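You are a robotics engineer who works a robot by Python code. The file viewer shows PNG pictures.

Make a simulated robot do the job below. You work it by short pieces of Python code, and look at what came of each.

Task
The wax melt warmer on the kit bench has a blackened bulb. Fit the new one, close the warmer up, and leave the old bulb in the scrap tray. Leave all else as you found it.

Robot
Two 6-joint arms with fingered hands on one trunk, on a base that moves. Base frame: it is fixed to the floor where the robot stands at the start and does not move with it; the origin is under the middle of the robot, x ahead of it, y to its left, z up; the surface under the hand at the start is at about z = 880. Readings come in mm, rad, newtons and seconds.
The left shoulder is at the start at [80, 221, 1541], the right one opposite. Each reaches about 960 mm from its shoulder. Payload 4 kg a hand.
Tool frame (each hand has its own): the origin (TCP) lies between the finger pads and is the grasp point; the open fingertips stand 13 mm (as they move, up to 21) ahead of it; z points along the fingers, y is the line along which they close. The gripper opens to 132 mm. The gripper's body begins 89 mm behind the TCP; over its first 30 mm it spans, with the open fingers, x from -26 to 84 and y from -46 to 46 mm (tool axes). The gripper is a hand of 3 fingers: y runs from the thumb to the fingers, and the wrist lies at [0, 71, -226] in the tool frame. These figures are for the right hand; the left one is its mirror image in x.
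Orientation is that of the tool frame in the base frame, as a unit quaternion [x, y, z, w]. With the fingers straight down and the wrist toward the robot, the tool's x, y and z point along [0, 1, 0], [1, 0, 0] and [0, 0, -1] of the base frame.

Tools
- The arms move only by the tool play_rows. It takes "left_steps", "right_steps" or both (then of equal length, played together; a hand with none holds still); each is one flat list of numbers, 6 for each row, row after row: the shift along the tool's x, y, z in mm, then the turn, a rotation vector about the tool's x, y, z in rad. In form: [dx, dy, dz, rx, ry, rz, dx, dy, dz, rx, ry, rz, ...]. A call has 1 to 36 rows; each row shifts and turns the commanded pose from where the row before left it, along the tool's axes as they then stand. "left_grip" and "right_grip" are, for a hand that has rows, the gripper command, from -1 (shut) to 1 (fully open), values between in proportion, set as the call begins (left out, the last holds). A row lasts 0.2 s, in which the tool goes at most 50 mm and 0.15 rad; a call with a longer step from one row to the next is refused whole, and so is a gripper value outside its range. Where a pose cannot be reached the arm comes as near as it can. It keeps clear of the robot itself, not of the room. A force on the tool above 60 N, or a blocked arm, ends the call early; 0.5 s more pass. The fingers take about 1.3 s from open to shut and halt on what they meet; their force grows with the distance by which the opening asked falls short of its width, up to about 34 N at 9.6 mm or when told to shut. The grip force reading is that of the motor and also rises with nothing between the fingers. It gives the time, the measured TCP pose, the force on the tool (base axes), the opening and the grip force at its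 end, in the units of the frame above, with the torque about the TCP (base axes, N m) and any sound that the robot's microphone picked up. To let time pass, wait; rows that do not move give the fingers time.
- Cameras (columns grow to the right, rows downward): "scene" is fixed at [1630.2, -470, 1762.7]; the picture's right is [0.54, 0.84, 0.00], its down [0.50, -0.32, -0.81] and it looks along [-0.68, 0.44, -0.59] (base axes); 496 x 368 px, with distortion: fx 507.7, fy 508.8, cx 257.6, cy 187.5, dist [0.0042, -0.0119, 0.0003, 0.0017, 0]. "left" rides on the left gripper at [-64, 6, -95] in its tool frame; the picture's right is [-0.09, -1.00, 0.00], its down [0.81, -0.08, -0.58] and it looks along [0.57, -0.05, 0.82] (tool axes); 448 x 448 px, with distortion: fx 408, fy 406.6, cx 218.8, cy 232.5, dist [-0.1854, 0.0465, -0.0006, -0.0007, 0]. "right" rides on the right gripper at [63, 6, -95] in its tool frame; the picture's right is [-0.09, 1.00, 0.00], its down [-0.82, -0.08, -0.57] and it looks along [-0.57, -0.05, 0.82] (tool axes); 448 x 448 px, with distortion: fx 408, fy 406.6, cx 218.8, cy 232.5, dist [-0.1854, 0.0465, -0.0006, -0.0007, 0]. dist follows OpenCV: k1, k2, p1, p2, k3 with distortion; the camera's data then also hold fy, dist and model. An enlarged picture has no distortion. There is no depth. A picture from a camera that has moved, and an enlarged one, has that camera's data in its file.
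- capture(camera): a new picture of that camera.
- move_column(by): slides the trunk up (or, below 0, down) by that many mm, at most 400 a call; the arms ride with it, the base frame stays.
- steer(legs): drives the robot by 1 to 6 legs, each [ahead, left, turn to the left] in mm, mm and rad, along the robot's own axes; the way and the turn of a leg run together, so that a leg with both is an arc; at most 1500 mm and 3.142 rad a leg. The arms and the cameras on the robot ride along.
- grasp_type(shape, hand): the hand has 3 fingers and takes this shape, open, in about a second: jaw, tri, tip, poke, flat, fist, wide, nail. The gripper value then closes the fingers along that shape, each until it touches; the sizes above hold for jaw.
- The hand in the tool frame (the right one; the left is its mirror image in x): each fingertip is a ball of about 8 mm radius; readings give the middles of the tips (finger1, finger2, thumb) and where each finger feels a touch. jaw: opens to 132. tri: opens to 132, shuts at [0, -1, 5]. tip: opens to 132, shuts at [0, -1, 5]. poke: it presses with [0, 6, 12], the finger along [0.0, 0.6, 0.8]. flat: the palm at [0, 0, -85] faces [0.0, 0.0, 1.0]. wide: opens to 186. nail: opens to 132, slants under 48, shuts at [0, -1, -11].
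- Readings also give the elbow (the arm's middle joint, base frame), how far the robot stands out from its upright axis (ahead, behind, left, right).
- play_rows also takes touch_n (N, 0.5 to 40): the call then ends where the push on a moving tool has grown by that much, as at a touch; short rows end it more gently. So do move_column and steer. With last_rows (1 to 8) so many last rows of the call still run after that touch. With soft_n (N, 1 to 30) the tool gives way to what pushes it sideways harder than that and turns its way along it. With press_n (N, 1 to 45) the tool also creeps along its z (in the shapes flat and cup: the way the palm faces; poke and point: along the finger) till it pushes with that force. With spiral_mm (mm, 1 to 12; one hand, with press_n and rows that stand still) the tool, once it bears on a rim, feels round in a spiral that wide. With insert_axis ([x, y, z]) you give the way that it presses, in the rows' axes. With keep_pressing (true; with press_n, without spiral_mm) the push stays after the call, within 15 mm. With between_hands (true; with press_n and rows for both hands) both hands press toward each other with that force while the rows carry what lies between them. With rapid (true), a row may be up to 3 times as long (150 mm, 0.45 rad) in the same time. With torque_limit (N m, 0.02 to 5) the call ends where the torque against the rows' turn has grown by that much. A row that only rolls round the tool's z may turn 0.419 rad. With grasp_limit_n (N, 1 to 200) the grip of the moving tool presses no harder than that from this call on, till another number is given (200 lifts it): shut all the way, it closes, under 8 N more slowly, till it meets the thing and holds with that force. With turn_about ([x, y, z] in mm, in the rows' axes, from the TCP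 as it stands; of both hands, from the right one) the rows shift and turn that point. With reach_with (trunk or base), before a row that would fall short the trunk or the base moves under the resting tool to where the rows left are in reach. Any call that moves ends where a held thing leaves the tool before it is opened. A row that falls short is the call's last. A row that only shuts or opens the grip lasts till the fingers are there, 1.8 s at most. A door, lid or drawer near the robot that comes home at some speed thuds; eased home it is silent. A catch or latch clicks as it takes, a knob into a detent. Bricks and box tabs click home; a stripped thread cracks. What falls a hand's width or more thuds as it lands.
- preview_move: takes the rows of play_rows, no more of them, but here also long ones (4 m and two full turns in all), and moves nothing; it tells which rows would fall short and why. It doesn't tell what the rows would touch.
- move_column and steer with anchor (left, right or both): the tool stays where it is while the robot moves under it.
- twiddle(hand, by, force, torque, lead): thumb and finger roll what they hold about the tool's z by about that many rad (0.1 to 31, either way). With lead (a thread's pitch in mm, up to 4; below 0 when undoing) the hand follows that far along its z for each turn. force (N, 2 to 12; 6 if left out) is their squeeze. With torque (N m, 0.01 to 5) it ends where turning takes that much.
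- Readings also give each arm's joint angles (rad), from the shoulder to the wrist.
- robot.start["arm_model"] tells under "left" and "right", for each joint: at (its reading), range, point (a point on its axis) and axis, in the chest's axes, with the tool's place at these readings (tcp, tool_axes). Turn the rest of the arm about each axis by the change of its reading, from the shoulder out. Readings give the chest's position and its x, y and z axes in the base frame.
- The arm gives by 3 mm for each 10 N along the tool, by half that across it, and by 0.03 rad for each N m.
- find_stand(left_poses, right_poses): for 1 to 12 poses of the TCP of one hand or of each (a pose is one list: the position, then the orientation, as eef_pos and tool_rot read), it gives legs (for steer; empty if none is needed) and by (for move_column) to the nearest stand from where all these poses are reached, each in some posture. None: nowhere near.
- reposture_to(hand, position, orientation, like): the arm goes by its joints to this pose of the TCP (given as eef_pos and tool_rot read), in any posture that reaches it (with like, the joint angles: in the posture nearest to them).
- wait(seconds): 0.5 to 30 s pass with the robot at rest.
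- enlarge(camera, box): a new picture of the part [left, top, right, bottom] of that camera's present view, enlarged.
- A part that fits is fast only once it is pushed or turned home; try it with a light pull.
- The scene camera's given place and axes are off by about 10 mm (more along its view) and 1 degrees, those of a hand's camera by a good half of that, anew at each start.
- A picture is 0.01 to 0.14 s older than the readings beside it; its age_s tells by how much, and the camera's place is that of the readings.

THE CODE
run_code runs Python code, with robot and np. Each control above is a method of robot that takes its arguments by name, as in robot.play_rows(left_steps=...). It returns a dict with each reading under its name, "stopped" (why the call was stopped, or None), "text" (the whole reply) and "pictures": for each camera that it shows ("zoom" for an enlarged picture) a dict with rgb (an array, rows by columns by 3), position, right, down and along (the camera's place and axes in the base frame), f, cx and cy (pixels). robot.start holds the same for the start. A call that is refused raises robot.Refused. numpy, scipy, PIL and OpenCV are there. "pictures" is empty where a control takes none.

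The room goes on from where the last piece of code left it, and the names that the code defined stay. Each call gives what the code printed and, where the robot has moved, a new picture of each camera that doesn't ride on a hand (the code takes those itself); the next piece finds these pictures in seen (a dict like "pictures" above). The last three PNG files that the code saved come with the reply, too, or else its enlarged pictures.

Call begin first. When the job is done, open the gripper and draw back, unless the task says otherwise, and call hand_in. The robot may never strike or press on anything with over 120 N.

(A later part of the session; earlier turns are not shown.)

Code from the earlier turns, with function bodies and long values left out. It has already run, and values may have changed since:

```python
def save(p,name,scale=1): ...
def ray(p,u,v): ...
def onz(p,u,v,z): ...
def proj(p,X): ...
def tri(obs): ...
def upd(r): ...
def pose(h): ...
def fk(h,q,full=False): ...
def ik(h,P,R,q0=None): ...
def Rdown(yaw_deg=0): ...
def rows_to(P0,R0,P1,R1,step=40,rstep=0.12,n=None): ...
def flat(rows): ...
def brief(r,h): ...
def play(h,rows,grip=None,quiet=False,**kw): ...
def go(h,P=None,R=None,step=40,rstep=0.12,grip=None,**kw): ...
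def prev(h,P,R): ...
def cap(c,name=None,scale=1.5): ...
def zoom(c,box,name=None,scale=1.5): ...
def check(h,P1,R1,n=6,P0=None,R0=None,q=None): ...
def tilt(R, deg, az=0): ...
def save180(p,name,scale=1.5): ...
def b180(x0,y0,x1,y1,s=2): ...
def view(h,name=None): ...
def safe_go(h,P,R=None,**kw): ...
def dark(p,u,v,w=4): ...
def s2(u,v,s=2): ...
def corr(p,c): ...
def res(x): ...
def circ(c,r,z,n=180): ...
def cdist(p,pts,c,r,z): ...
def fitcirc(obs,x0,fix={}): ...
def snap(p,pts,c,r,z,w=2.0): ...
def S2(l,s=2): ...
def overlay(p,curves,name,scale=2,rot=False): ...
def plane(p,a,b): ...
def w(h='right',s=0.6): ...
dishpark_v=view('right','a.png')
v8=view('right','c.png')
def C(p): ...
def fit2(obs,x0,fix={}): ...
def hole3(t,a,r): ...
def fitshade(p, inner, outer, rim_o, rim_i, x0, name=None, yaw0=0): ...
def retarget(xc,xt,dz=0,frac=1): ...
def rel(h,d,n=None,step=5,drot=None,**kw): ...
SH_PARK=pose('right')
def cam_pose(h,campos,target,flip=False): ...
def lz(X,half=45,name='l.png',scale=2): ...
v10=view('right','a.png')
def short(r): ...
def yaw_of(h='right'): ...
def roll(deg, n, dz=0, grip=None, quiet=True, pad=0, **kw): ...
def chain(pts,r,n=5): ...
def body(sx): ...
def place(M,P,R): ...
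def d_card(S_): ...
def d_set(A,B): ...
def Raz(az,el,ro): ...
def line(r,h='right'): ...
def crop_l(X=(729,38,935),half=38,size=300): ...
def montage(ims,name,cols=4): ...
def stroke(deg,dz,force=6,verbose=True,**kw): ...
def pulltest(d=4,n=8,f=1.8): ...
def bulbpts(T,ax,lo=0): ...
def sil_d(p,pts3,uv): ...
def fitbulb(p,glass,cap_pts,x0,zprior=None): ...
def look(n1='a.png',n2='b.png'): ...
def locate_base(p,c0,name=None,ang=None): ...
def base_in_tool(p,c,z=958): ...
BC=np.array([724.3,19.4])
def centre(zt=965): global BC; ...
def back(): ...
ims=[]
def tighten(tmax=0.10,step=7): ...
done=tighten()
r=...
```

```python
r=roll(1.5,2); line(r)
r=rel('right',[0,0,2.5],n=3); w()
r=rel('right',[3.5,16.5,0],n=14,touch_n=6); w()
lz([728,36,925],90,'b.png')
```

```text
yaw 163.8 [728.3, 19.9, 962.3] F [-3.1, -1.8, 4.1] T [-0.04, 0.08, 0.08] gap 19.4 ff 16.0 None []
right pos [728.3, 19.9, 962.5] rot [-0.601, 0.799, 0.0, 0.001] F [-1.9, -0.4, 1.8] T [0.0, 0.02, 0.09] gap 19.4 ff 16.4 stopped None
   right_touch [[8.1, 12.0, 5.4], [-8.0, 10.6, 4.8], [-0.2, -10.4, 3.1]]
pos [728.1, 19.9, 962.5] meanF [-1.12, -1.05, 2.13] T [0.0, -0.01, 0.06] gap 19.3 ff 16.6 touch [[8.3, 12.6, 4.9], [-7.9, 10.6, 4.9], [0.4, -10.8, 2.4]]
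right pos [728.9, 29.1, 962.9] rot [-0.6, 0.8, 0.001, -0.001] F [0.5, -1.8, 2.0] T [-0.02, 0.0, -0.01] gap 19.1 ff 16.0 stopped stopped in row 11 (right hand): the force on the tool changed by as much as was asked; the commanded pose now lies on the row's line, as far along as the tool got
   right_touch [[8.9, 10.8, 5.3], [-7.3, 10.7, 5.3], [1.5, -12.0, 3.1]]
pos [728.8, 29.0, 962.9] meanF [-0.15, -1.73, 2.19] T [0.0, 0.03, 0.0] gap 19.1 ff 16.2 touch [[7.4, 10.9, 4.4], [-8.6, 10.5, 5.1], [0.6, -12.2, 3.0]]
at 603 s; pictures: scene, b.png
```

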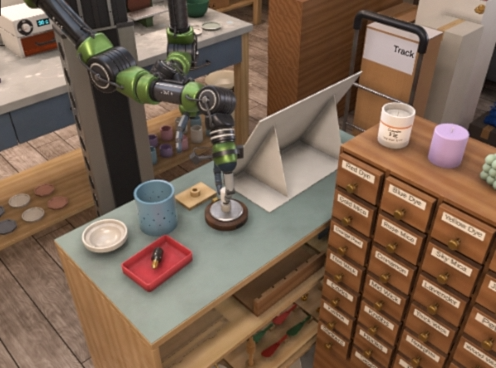

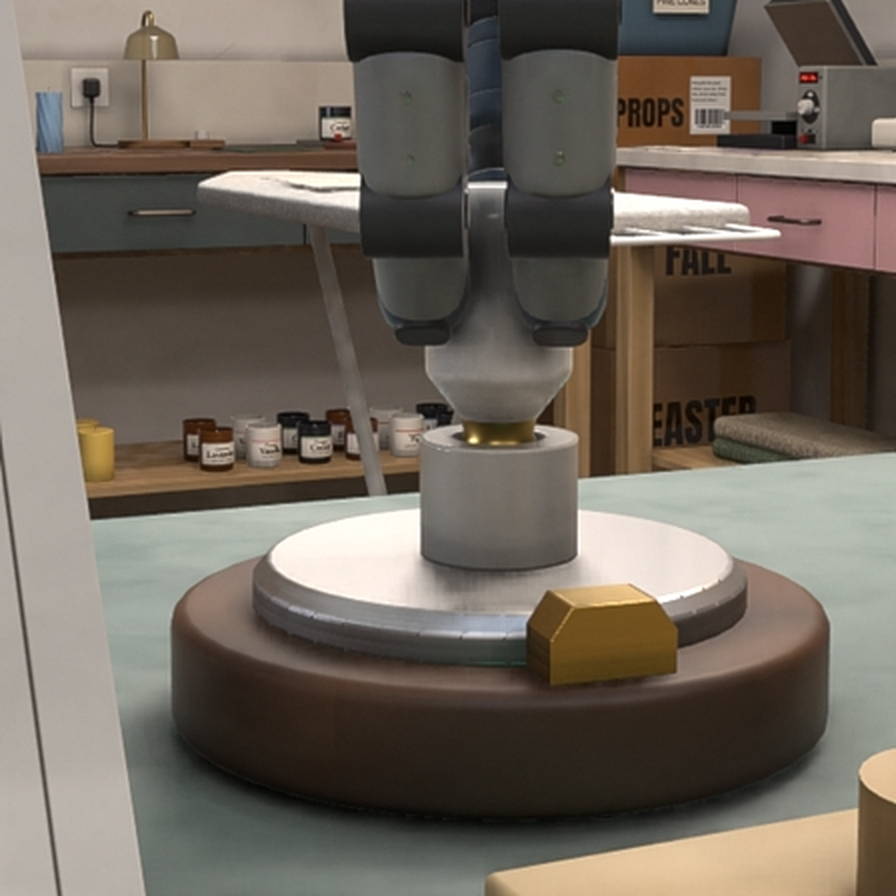

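```python
r=rel('right',[0,0,1.8],n=3); w()
r=rel('right',[1.5,7,0],n=7,touch_n=6); w()
play('right',[np.zeros(6)],-0.3); w()
l_new_in=lz([728,36,935],60,'a.png'); v16=view('right','b.png'); BC,n,e=locate_base(v16,[727,34]); print(BC,n,e)
rel('right',[0,0,45],step=8); v17=view('right','c.png'); print(locate_base(v17,BC))
```

```text
right pos [727.8, 30.1, 963.4] rot [-0.6, 0.8, 0.0, -0.002] F [0.7, 0.1, 0.5] T [0.01, -0.06, 0.04] gap 19.0 ff 16.1 stopped None
   right_touch [[7.8, 11.0, 5.3], [-7.8, 11.5, 5.2], [0.3, -12.7, 3.1]]
pos [727.7, 30.4, 963.6] meanF [0.23, 0.17, 0.09] T [-0.01, 0.0, 0.0] gap 18.8 ff 16.2 touch [[8.0, 11.4, 5.1], [-8.0, 11.6, 5.1], [1.3, -11.9, 3.0]]
right pos [729.3, 37.2, 963.7] rot [-0.6, 0.8, 0.0, -0.002] F [-0.1, -0.3, 0.6] T [0.03, -0.01, 0.01] gap 18.8 ff 16.6 stopped None
   right_touch [[7.9, 11.0, 5.0], [-7.7, 10.0, 4.6], [0.7, -11.9, 3.7]]
pos [729.3, 37.4, 963.6] meanF [-0.14, -0.86, -0.17] T [-0.02, 0.05, -0.02] gap 18.8 ff 16.1 touch [[8.1, 11.5, 4.5], [-8.0, 10.8, 4.5], [0.6, -12.0, 3.0]]
right pos [729.7, 37.6, 963.7] rot [-0.6, 0.8, 0.001, -0.001] F [0.0, -0.3, 0.3] T [-0.01, 0.02, -0.02] gap 46.5 ff 0.0 stopped None
pos [730.8, 36.8, 963.8] meanF [0.32, -0.09, -0.11] T [-0.01, -0.01, -0.05] gap 46.5 ff 0.0 touch None
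[727.3    35.965] 6 0.07093241809435948
right pos [730.9, 36.1, 1009.2] rot [-0.6, 0.8, 0.001, -0.001] F [0.0, 0.0, 0.0] T [0.01, 0.02, 0.0] gap 46.5 ff 0.2 stopped None
(array([727.468,  35.87 ]), 36, np.float64(0.3578355225181679))
at 611 s; pictures: scene, a.png, b.png, c.png
```

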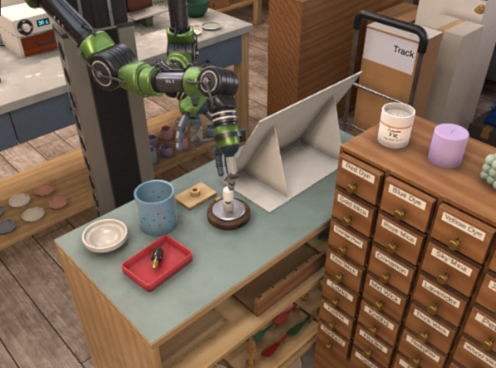

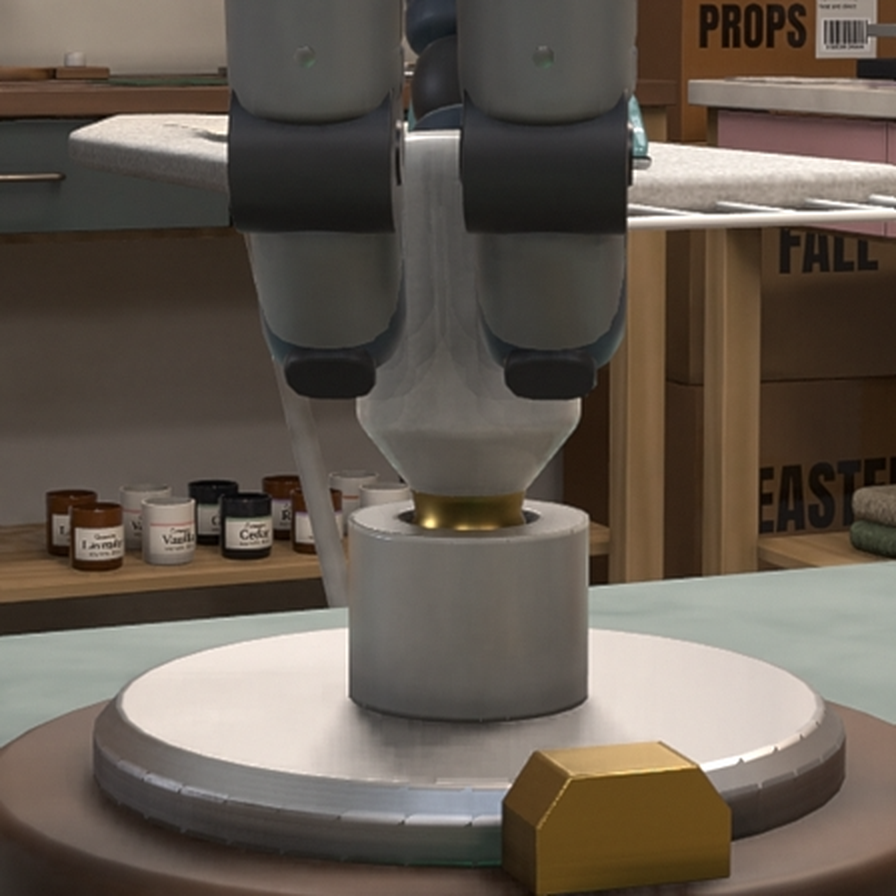

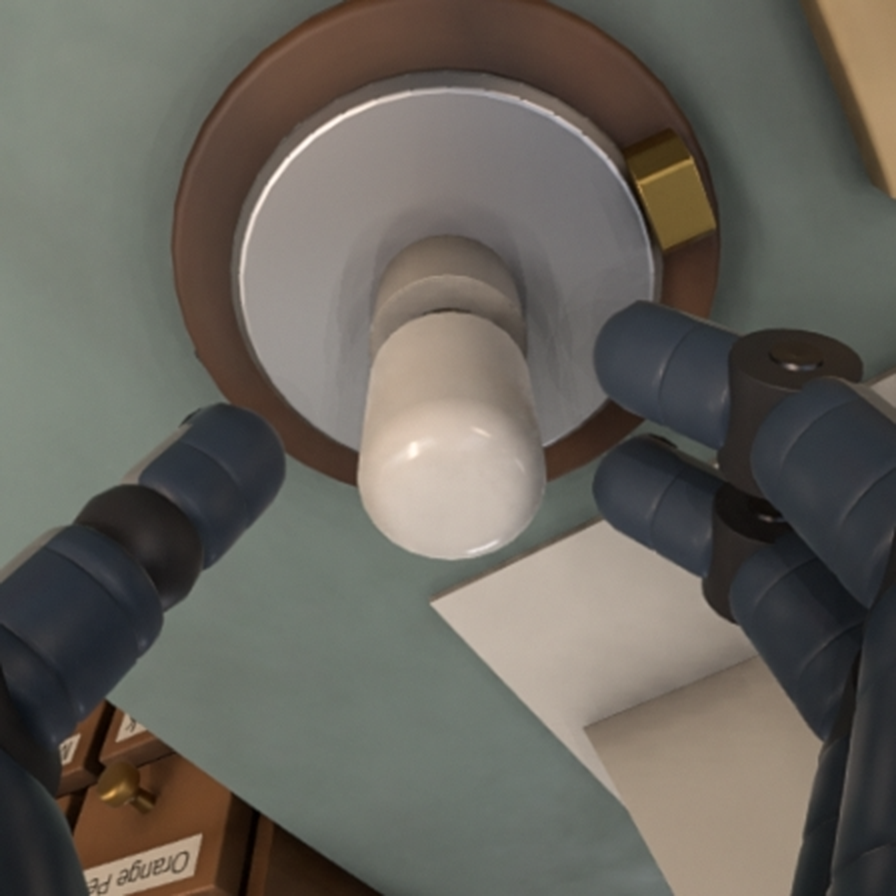

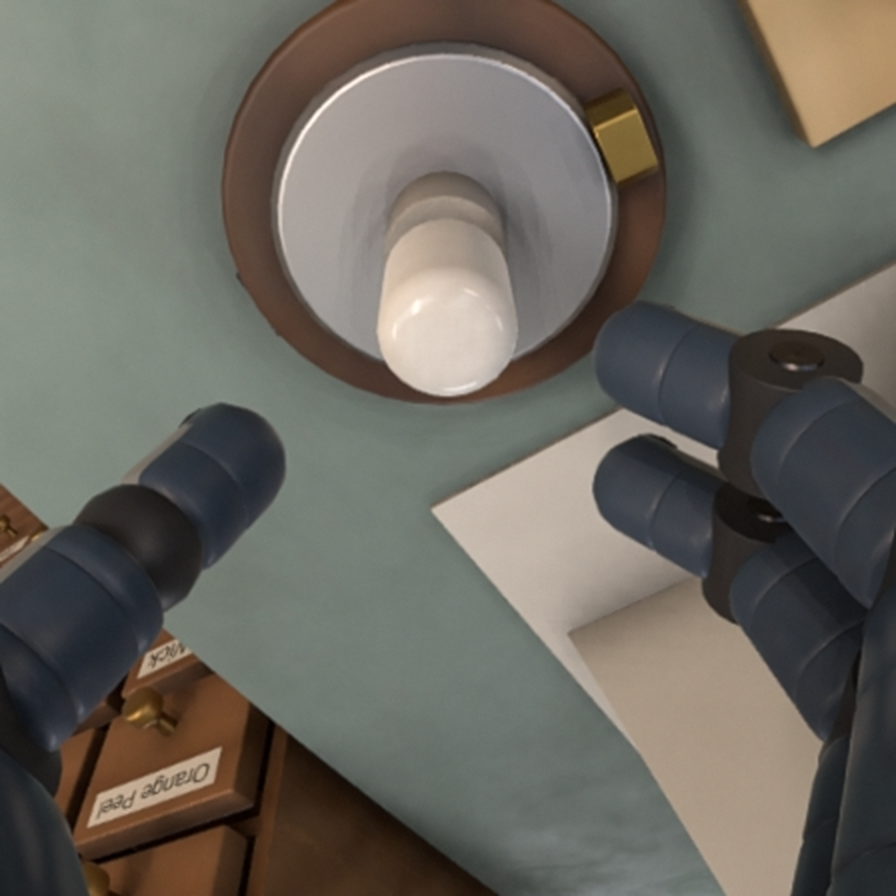

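```python
def keyang(p,c,pts):
    P=np.mean([onz(C(p),*s2(*q),915) for q in pts],0); return np.degrees(np.arctan2(P[1]-c[1],P[0]-c[0]))%360, np.hypot(*(P[:2]-c))
print(keyang(v10,np.array([729.6,37.8]),[(574,112),(609,91),(643,143),(606,165)]), keyang(v17,np.array([727.5,35.9]),[(592,126),(634,110),(654,165),(614,181)]))
rel('right',[0,0,35],step=12)
upd(robot.grasp_type(shape='jaw',hand='right')); r=play('right',[np.zeros(6)],1); print(r['right_fingertips'])
safe_go('right',(650,-134.5,1040),SH_PARK[1],step=20)
r=rel('right',np.array([650.5,-134.5,964])-pose('right')[0],step=8,touch_n=3); assert not r['stopped']
so2=view('right','a.png')
```

```text
(np.float64(195.55922176891818), np.float64(49.67595458935267)) (np.float64(186.42744491909346), np.float64(48.61307992195346))
right pos [729.1, 36.3, 1045.4] rot [-0.6, 0.8, 0.001, -0.001] F [0.5, -0.2, 0.2] T [0.0, -0.03, -0.06] gap 46.5 ff 0.0 stopped None
right pos [729.2, 36.2, 1045.5] rot [-0.6, 0.8, 0.001, -0.001] F [0.9, -0.6, 0.4] T [0.02, 0.02, 0.01] gap 130.9 ff 0.1 stopped None
[[11.3, 74.5, 5.6], [-12.1, 73.7, 5.1], [-0.3, -74.5, 4.1]]
right pos [649.8, -134.5, 1040.0] rot [-0.607, 0.795, 0.0, 0.003] F [0.5, -0.1, 0.3] T [0.02, 0.0, -0.02] gap 131.0 ff 0.0 stopped None
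right pos [649.5, -134.9, 962.9] rot [-0.607, 0.795, 0.002, 0.0] F [0.1, -0.6, 1.0] T [-0.01, 0.04, -0.02] gap 131.0 ff 0.0 stopped None
at 620 s; pictures: scene, a.png
```

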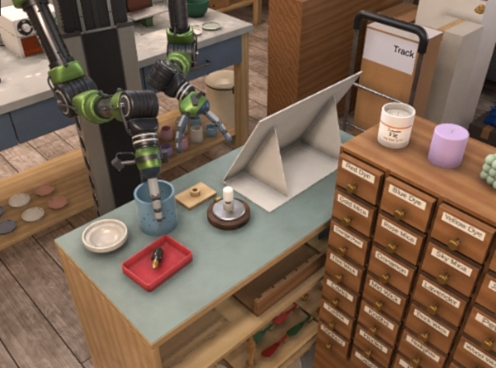

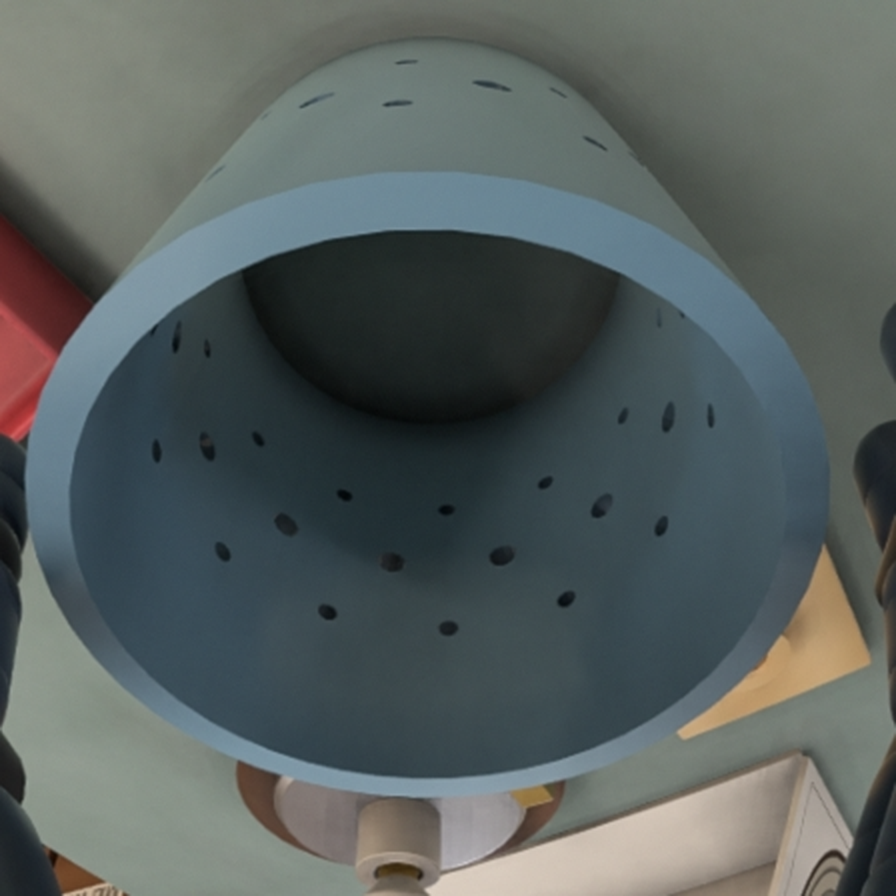

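```python
play('right',[[0,-1,-0.8,0,0,0],np.zeros(6)])
r=play('right',[np.zeros(6)],-1,grasp_limit_n=30); r=w(); print(r['right_fingertips'])
g0=view('right','a.png'); Z_PARK=pose('right')[0][2]
r=rel('right',[0,0,15],step=2,touch_n=10); r=w()
g1=view('right','b.png')
```

```text
right pos [651.4, -133.8, 963.6] rot [-0.607, 0.795, 0.002, 0.0] F [0.6, 0.4, 0.2] T [0.01, -0.02, -0.01] gap 131.0 ff 0.0 stopped None
right pos [652.3, -136.7, 963.0] rot [-0.607, 0.795, 0.003, 0.001] F [1.7, -1.0, -0.2] T [0.07, 0.06, -0.01] gap 89.1 ff 30.1 stopped None
   right_touch [[9.8, 50.9, 4.7], [-10.7, 50.8, 4.4], [0.1, -46.5, 4.1]]
pos [651.1, -136.0, 962.4] meanF [0.91, -1.2, 0.13] T [0.0, 0.02, 0.02] gap 89.1 ff 30.2 touch [[8.7, 51.4, 5.3], [-10.8, 50.2, 4.6], [0.1, -45.8, 3.8]]
[[12.6, 55.4, 4.8], [-11.7, 54.1, 4.7], [-0.1, -51.5, 3.9]]
right pos [651.8, -135.3, 978.4] rot [-0.607, 0.795, 0.002, 0.0] F [-0.3, -0.5, -2.8] T [-0.02, 0.01, -0.01] gap 89.1 ff 29.8 stopped None
   right_touch [[9.0, 50.2, 5.0], [-10.9, 50.4, 5.1], [-0.6, -46.0, 3.8]]
pos [651.8, -135.3, 978.6] meanF [-0.11, -0.01, -3.49] T [-0.02, 0.03, 0.02] gap 89.1 ff 30.2 touch [[8.5, 51.8, 5.4], [-11.3, 49.7, 4.9], [-0.3, -46.6, 4.4]]
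at 626 s; pictures: scene, a.png, b.png
```

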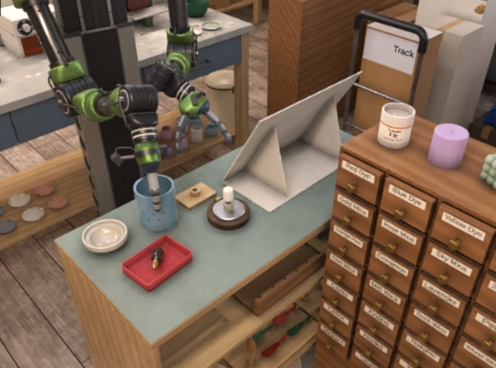

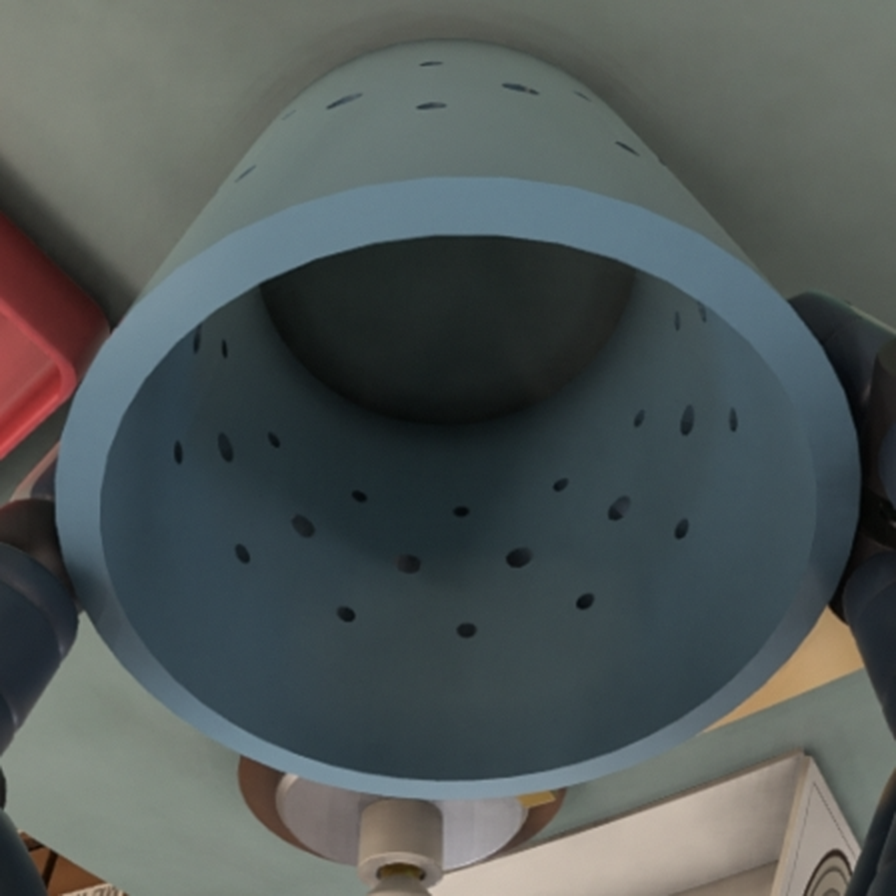

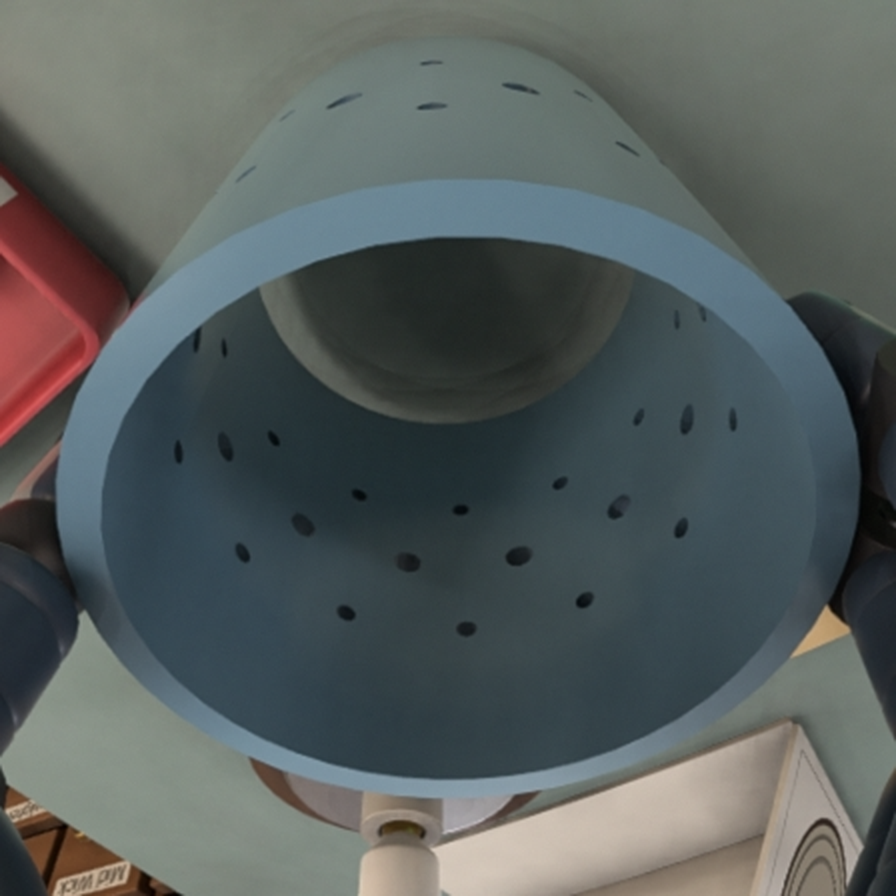

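```python
P0,R0=pose('right')
safe_go('right',(P0[0],P0[1],1090),R0,step=12)
safe_go('right',(728.7,33.5,1090),Rdown(156),step=15); w()
g2=view('right','a.png'); lz([728,36,985],110,'b.png'); zoom('scene',[170,90,290,235],'c.png')
```

```text
right pos [651.0, -133.5, 1090.3] rot [-0.607, 0.795, 0.002, 0.0] F [0.0, 0.3, -3.6] T [-0.04, 0.01, -0.03] gap 89.1 ff 30.3 stopped None
   right_touch [[9.2, 51.0, 4.2], [-11.6, 50.6, 5.3], [-0.1, -46.0, 4.3]]
right pos [730.8, 32.5, 1089.6] rot [-0.546, 0.838, 0.0, 0.001] F [-0.2, -0.9, -4.0] T [-0.03, -0.02, -0.01] gap 89.0 ff 30.2 stopped None
   right_touch [[8.4, 50.4, 4.3], [-11.1, 49.8, 5.4], [-0.2, -45.6, 4.0]]
pos [730.6, 34.1, 1090.2] meanF [0.08, -0.22, -3.56] T [0.01, -0.02, -0.04] gap 89.0 ff 29.7 touch [[8.8, 49.7, 5.0], [-10.8, 50.4, 4.6], [0.1, -45.8, 3.6]]
at 633 s; pictures: scene, a.png, b.png, c.png
```

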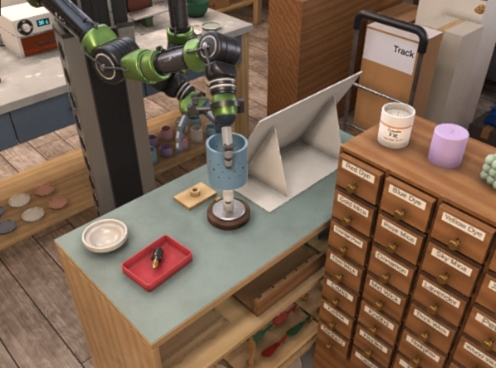

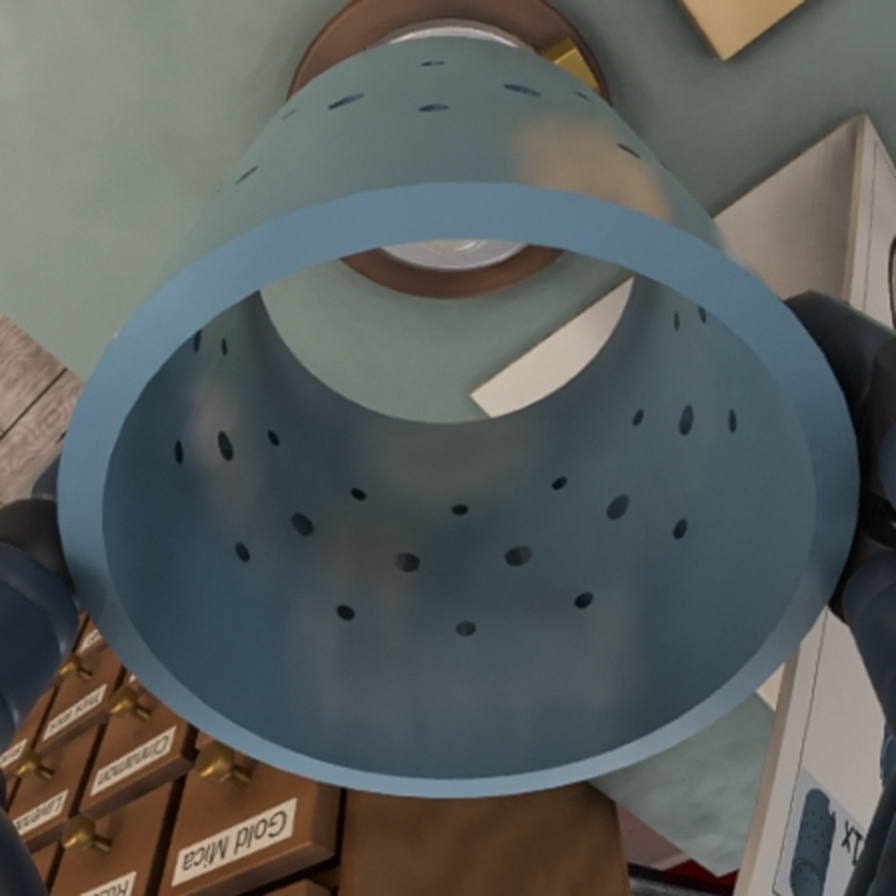

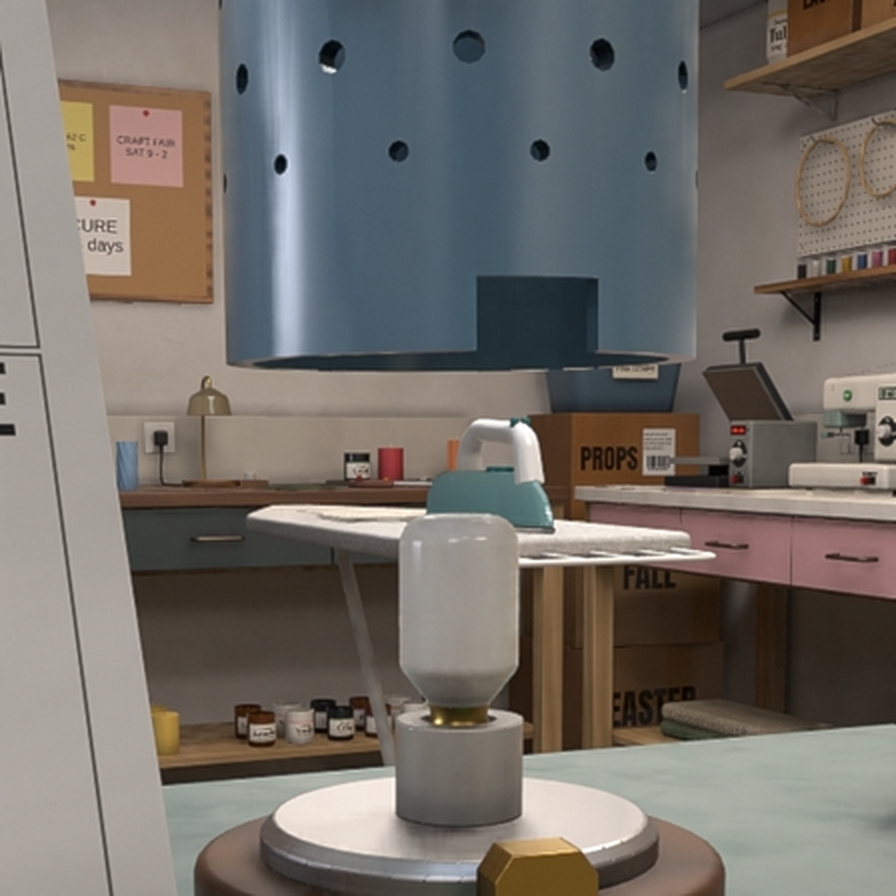

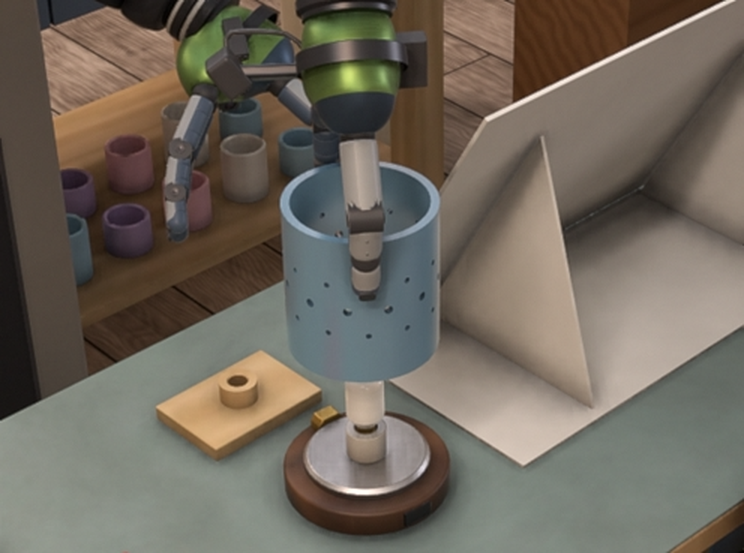

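```python
r=rel('right',[0,0,-89.5],step=6,touch_n=3); w()
g3=view('right','a.png'); lz([728,36,915],80,'b.png'); zoom('scene',[203,180,257,235],'c.png')
```

```text
right pos [729.7, 33.9, 998.2] rot [-0.546, 0.838, 0.0, 0.001] F [-0.3, 0.4, -3.4] T [-0.02, 0.0, -0.02] gap 89.0 ff 30.0 stopped None
   right_touch [[9.5, 50.0, 4.5], [-9.8, 49.7, 5.4], [0.0, -46.0, 3.7]]
pos [729.7, 33.8, 997.9] meanF [0.43, -0.01, -3.52] T [-0.03, 0.01, 0.05] gap 89.0 ff 29.7 touch [[8.4, 49.8, 5.7], [-11.1, 49.8, 5.5], [-0.4, -46.1, 4.3]]
at 638 s; pictures: scene, a.png, b.png, c.png
```

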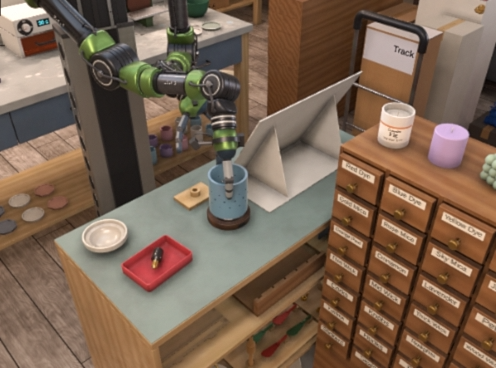

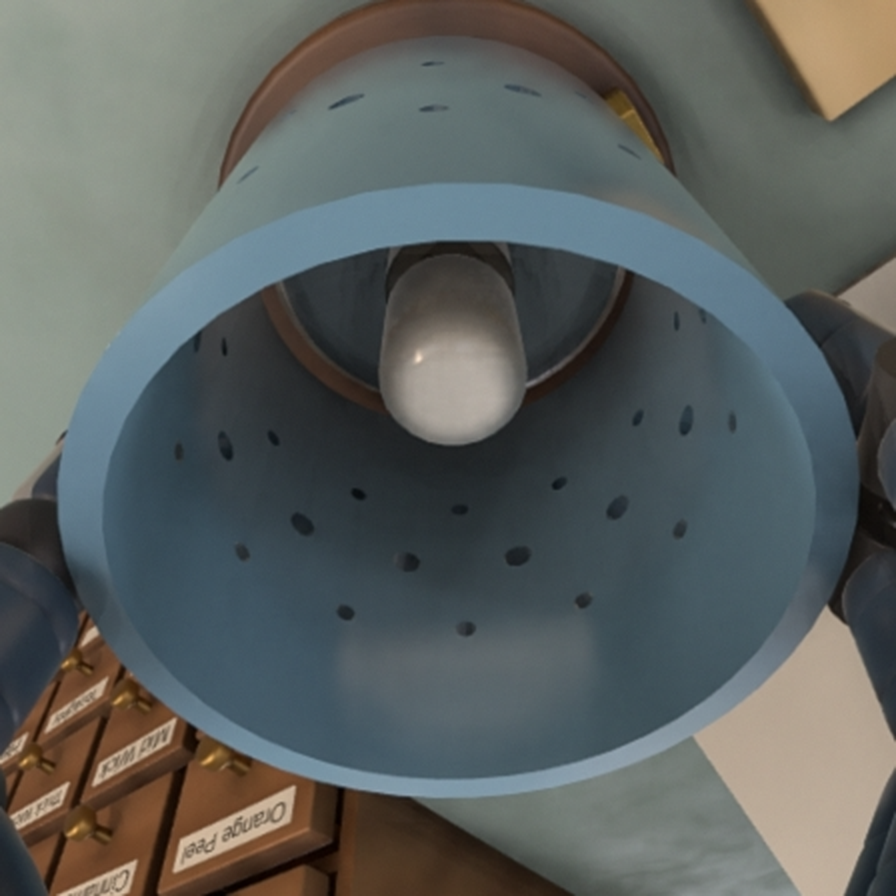

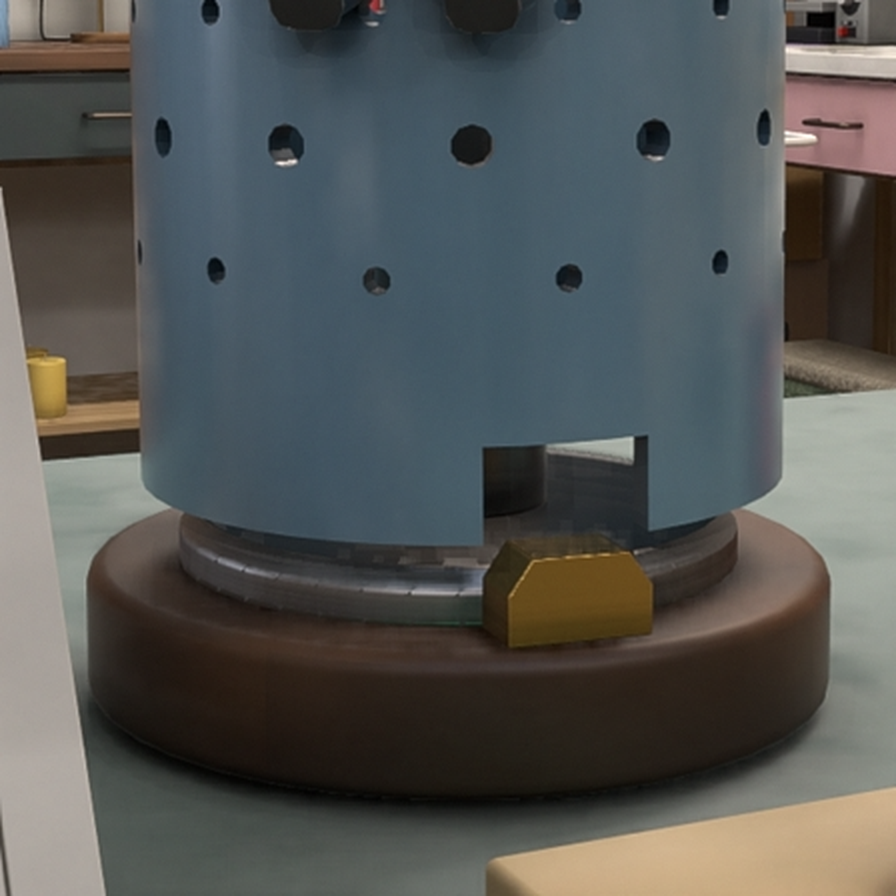

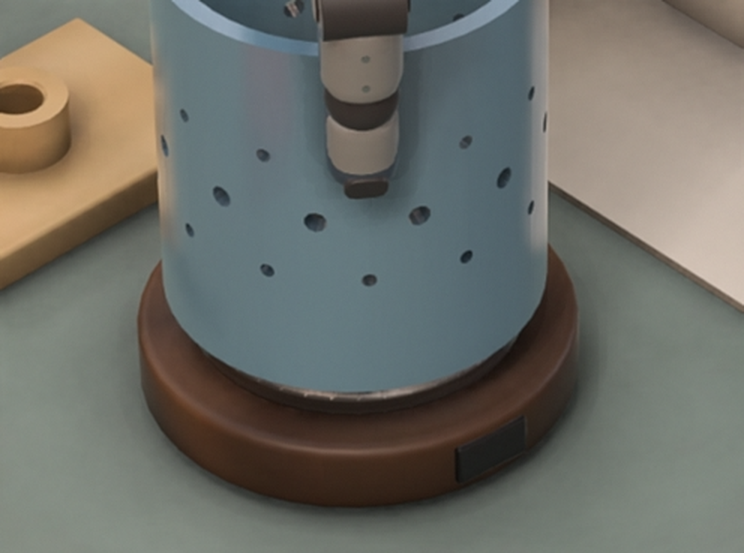

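```python
r=rel('right',[0,0.4,-19],n=19,touch_n=5); r=w(); short(r)
g4=view('right','a.png'); lz([728,36,915],80,'b.png'); zoom('scene',[203,180,257,235],'c.png')
```

```text
right pos [728.7, 31.6, 985.8] rot [-0.547, 0.837, 0.003, 0.001] F [-0.7, -1.2, -1.6] T [0.07, 0.03, 0.07] gap 88.8 ff 29.4 stopped stopped in row 19 (right hand): the force on the tool changed by as much as was asked; the commanded pose now lies on the row's line, as far along as the tool got
   right_touch [[8.2, 49.5, 4.8], [-10.9, 50.0, 5.4], [0.7, -45.8, 4.1]]
pos [728.7, 31.7, 985.9] meanF [-0.34, -0.65, -1.07] T [0.07, 0.06, 0.01] gap 88.8 ff 29.7 touch [[8.8, 49.7, 4.1], [-11.1, 50.5, 5.1], [0.6, -46.1, 4.2]]
clock: 642.8
right_eef_pos: [728.7, 31.7, 985.9]
right_tool_rot: [-0.547, 0.837, 0.002, 0.002]
right_ft_force: [0.2, -0.7, -2.0]
right_mean force: [-0.34, -0.65, -1.07]
right_torque: [0.07, 0.06, 0.01]
right_finger_gap: 88.8
right_finger_force: 29.7
right_fingertips: [[12.6, 55.4, 4.8], [-11.7, 54.1, 4.7], [-0.1, -51.5, 3.9]]
right_touch: [[8.8, 49.7, 4.1], [-11.1, 50.5, 5.1], [0.6, -46.1, 4.2]]
at 643 s; pictures: scene, a.png, b.png, c.png
```

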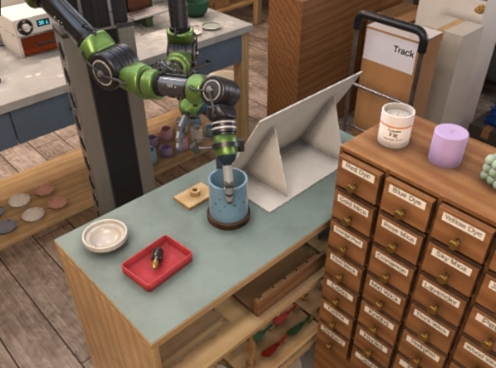

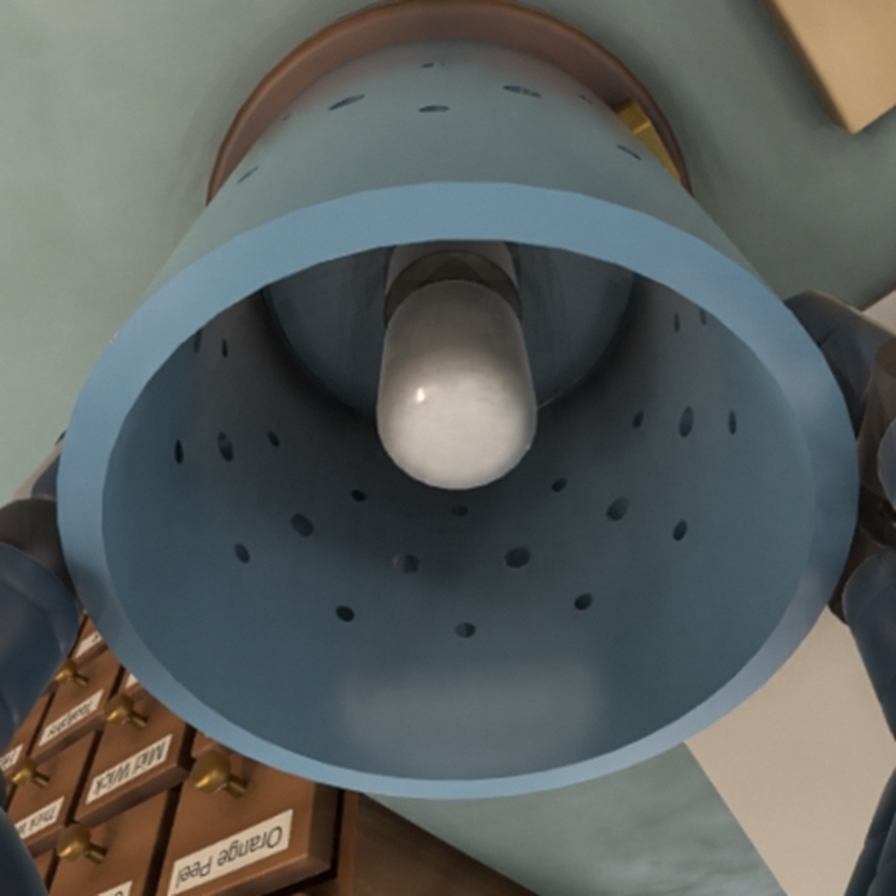

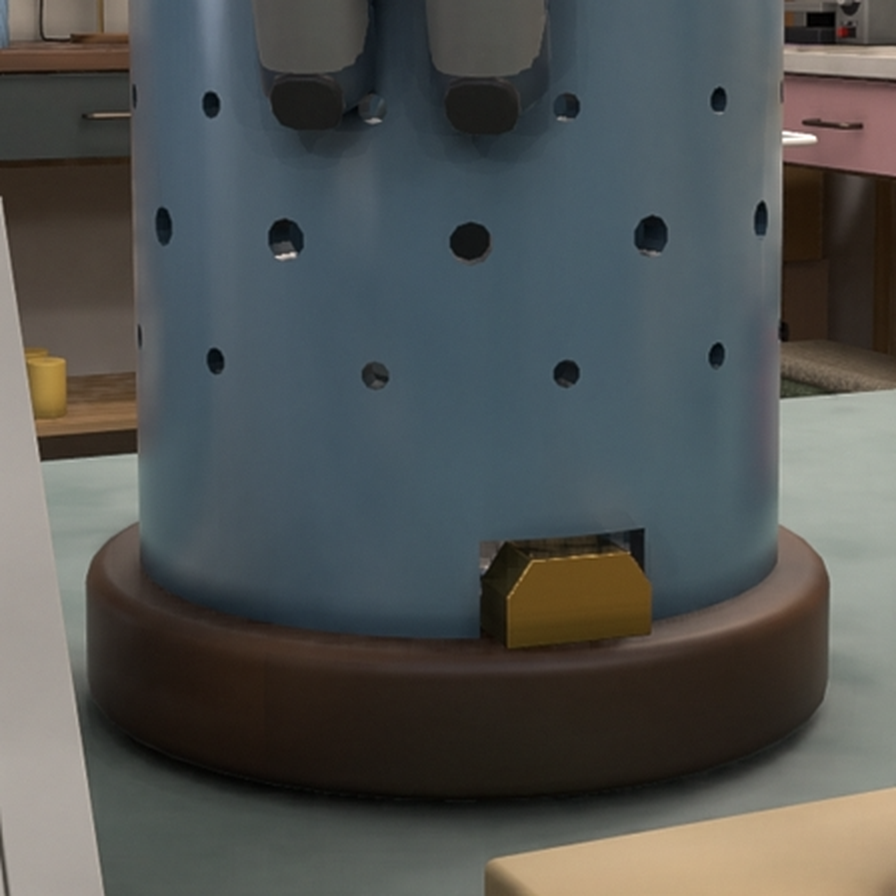

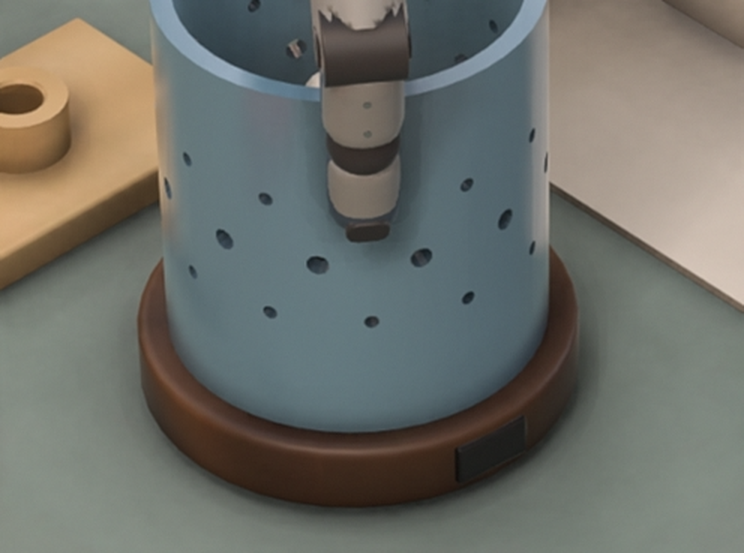

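```python
r=play('right',[np.zeros(6)]*5,press_n=5); short(r)
play('right',[np.zeros(6)],1); w()
lz([728,36,915],80,'b.png')
rel('right',[0,0,75],step=10)
v18=view('right','a.png')
```

```text
right pos [728.7, 31.5, 985.5] rot [-0.547, 0.837, 0.003, 0.002] F [1.6, -2.4, 1.2] T [0.06, 0.05, 0.01] gap 88.8 ff 30.2 stopped None
   right_touch [[9.2, 49.9, 4.5], [-10.8, 50.3, 4.7], [0.5, -45.9, 3.7]]
clock: 643.9
right_eef_pos: [728.7, 31.5, 985.5]
right_tool_rot: [-0.547, 0.837, 0.003, 0.002]
right_ft_force: [1.6, -2.4, 1.2]
right_mean force: [0.07, -1.28, 0.48]
right_torque: [0.06, 0.05, 0.01]
right_finger_gap: 88.8
right_finger_force: 30.2
right_fingertips: [[12.6, 55.4, 4.8], [-11.7, 54.1, 4.7], [-0.1, -51.5, 3.9]]
right_touch: [[9.2, 49.9, 4.5], [-10.8, 50.3, 4.7], [0.5, -45.9, 3.7]]
right joints allow a turn about the tool's z of: [0.524, -0.524]
right pos [729.5, 33.1, 986.2] rot [-0.546, 0.838, 0.001, 0.001] F [-0.2, 0.3, 0.3] T [0.0, 0.0, 0.01] gap 131.7 ff 0.1 stopped None
pos [729.4, 33.0, 986.1] meanF [-0.37, -0.04, -0.33] T [-0.01, 0.0, -0.01] gap 131.7 ff 0.0 touch None
right pos [729.6, 32.0, 1057.8] rot [-0.546, 0.838, 0.001, 0.001] F [0.2, 0.1, -0.4] T [-0.03, 0.0, 0.05] gap 131.7 ff 0.1 stopped None
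at 649 s; pictures: scene, b.png, a.png
```

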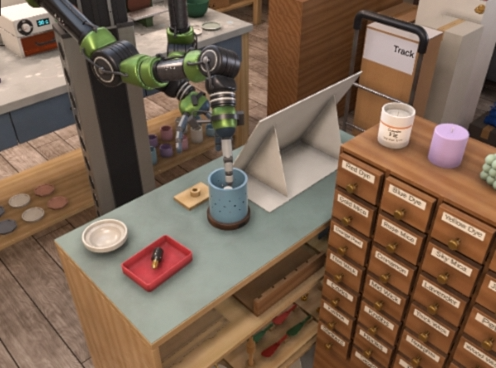

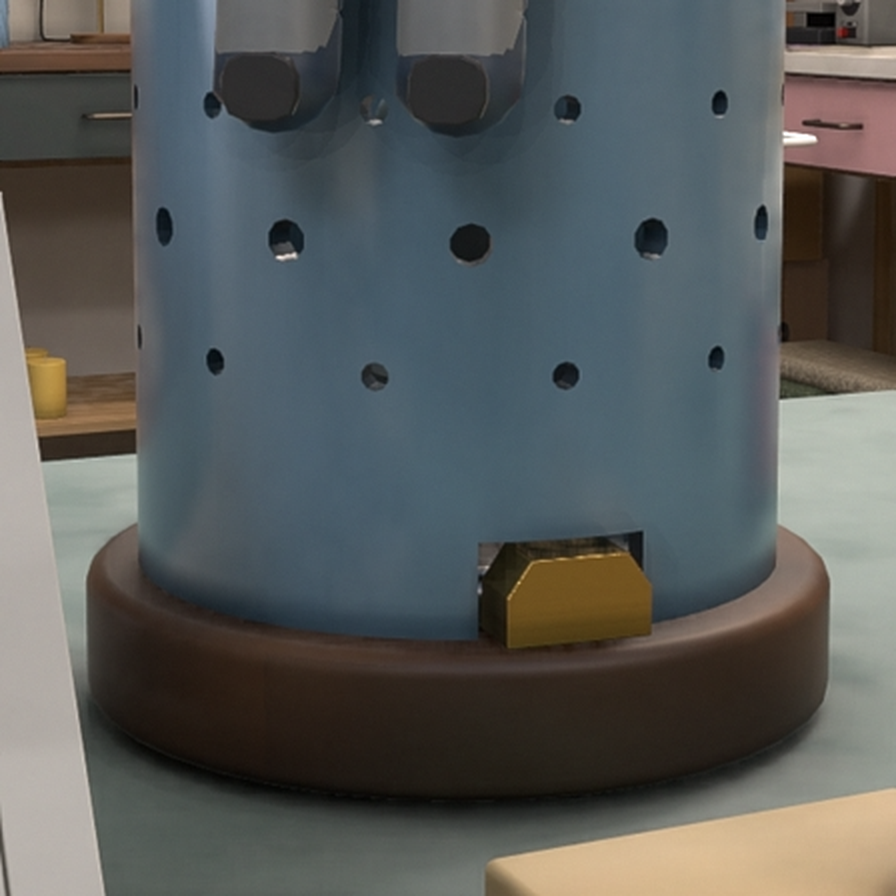

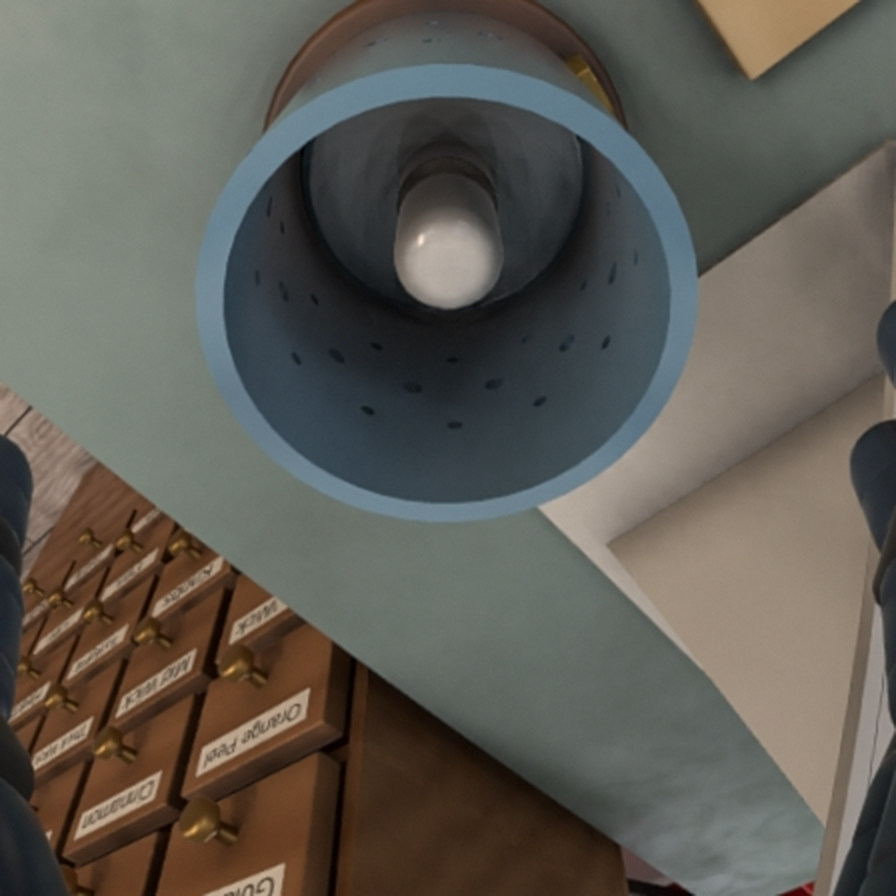

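```python
xs_new=fit2([(C(v18),S2([(195,295),(265,445),(447,521),(625,448),(698,290),(620,130),(447,64),(270,128)]))],[727,34,49.5,1010],{2:49.5}); print(xs_new)
print('before',fit2([(C(v8),S2([(219,280),(280,420),(440,488),(600,425),(670,280),(600,135),(440,73),(290,130)]))],[728,36,49.5,1009],{2:49.5}))
safe_go('right',(690,-130,1040),Rdown(152),step=25)
safe_go('right',(649,-274.5,972),Rdown(150),step=25)
v19=view('right','a.png')
d0=fit2([(C(dishpark_v),S2([(183,260),(250,420),(445,503),(640,425),(708,265)]))],[649,-274,54.3,913],{2:54.3}); print(d0)
```

```text
(array([ 727.445,   34.23 ,   49.5  , 1011.218]), np.float64(0.5956698338248338))
before (array([ 728.723,   35.012,   49.5  , 1010.701]), np.float64(0.07346525299761904))
right pos [687.9, -130.9, 1040.9] rot [-0.513, 0.859, -0.002, -0.001] F [-0.3, 0.0, -0.9] T [-0.02, 0.0, 0.01] gap 131.7 ff 0.0 stopped None
right pos [648.4, -272.0, 972.4] rot [-0.503, 0.864, 0.002, -0.001] F [0.5, -1.2, 0.6] T [0.01, 0.01, 0.03] gap 131.7 ff 0.0 stopped None
(array([ 647.356, -273.191,   54.3  ,  914.336]), np.float64(0.028713035880835444))
at 653 s; pictures: scene, a.png
```

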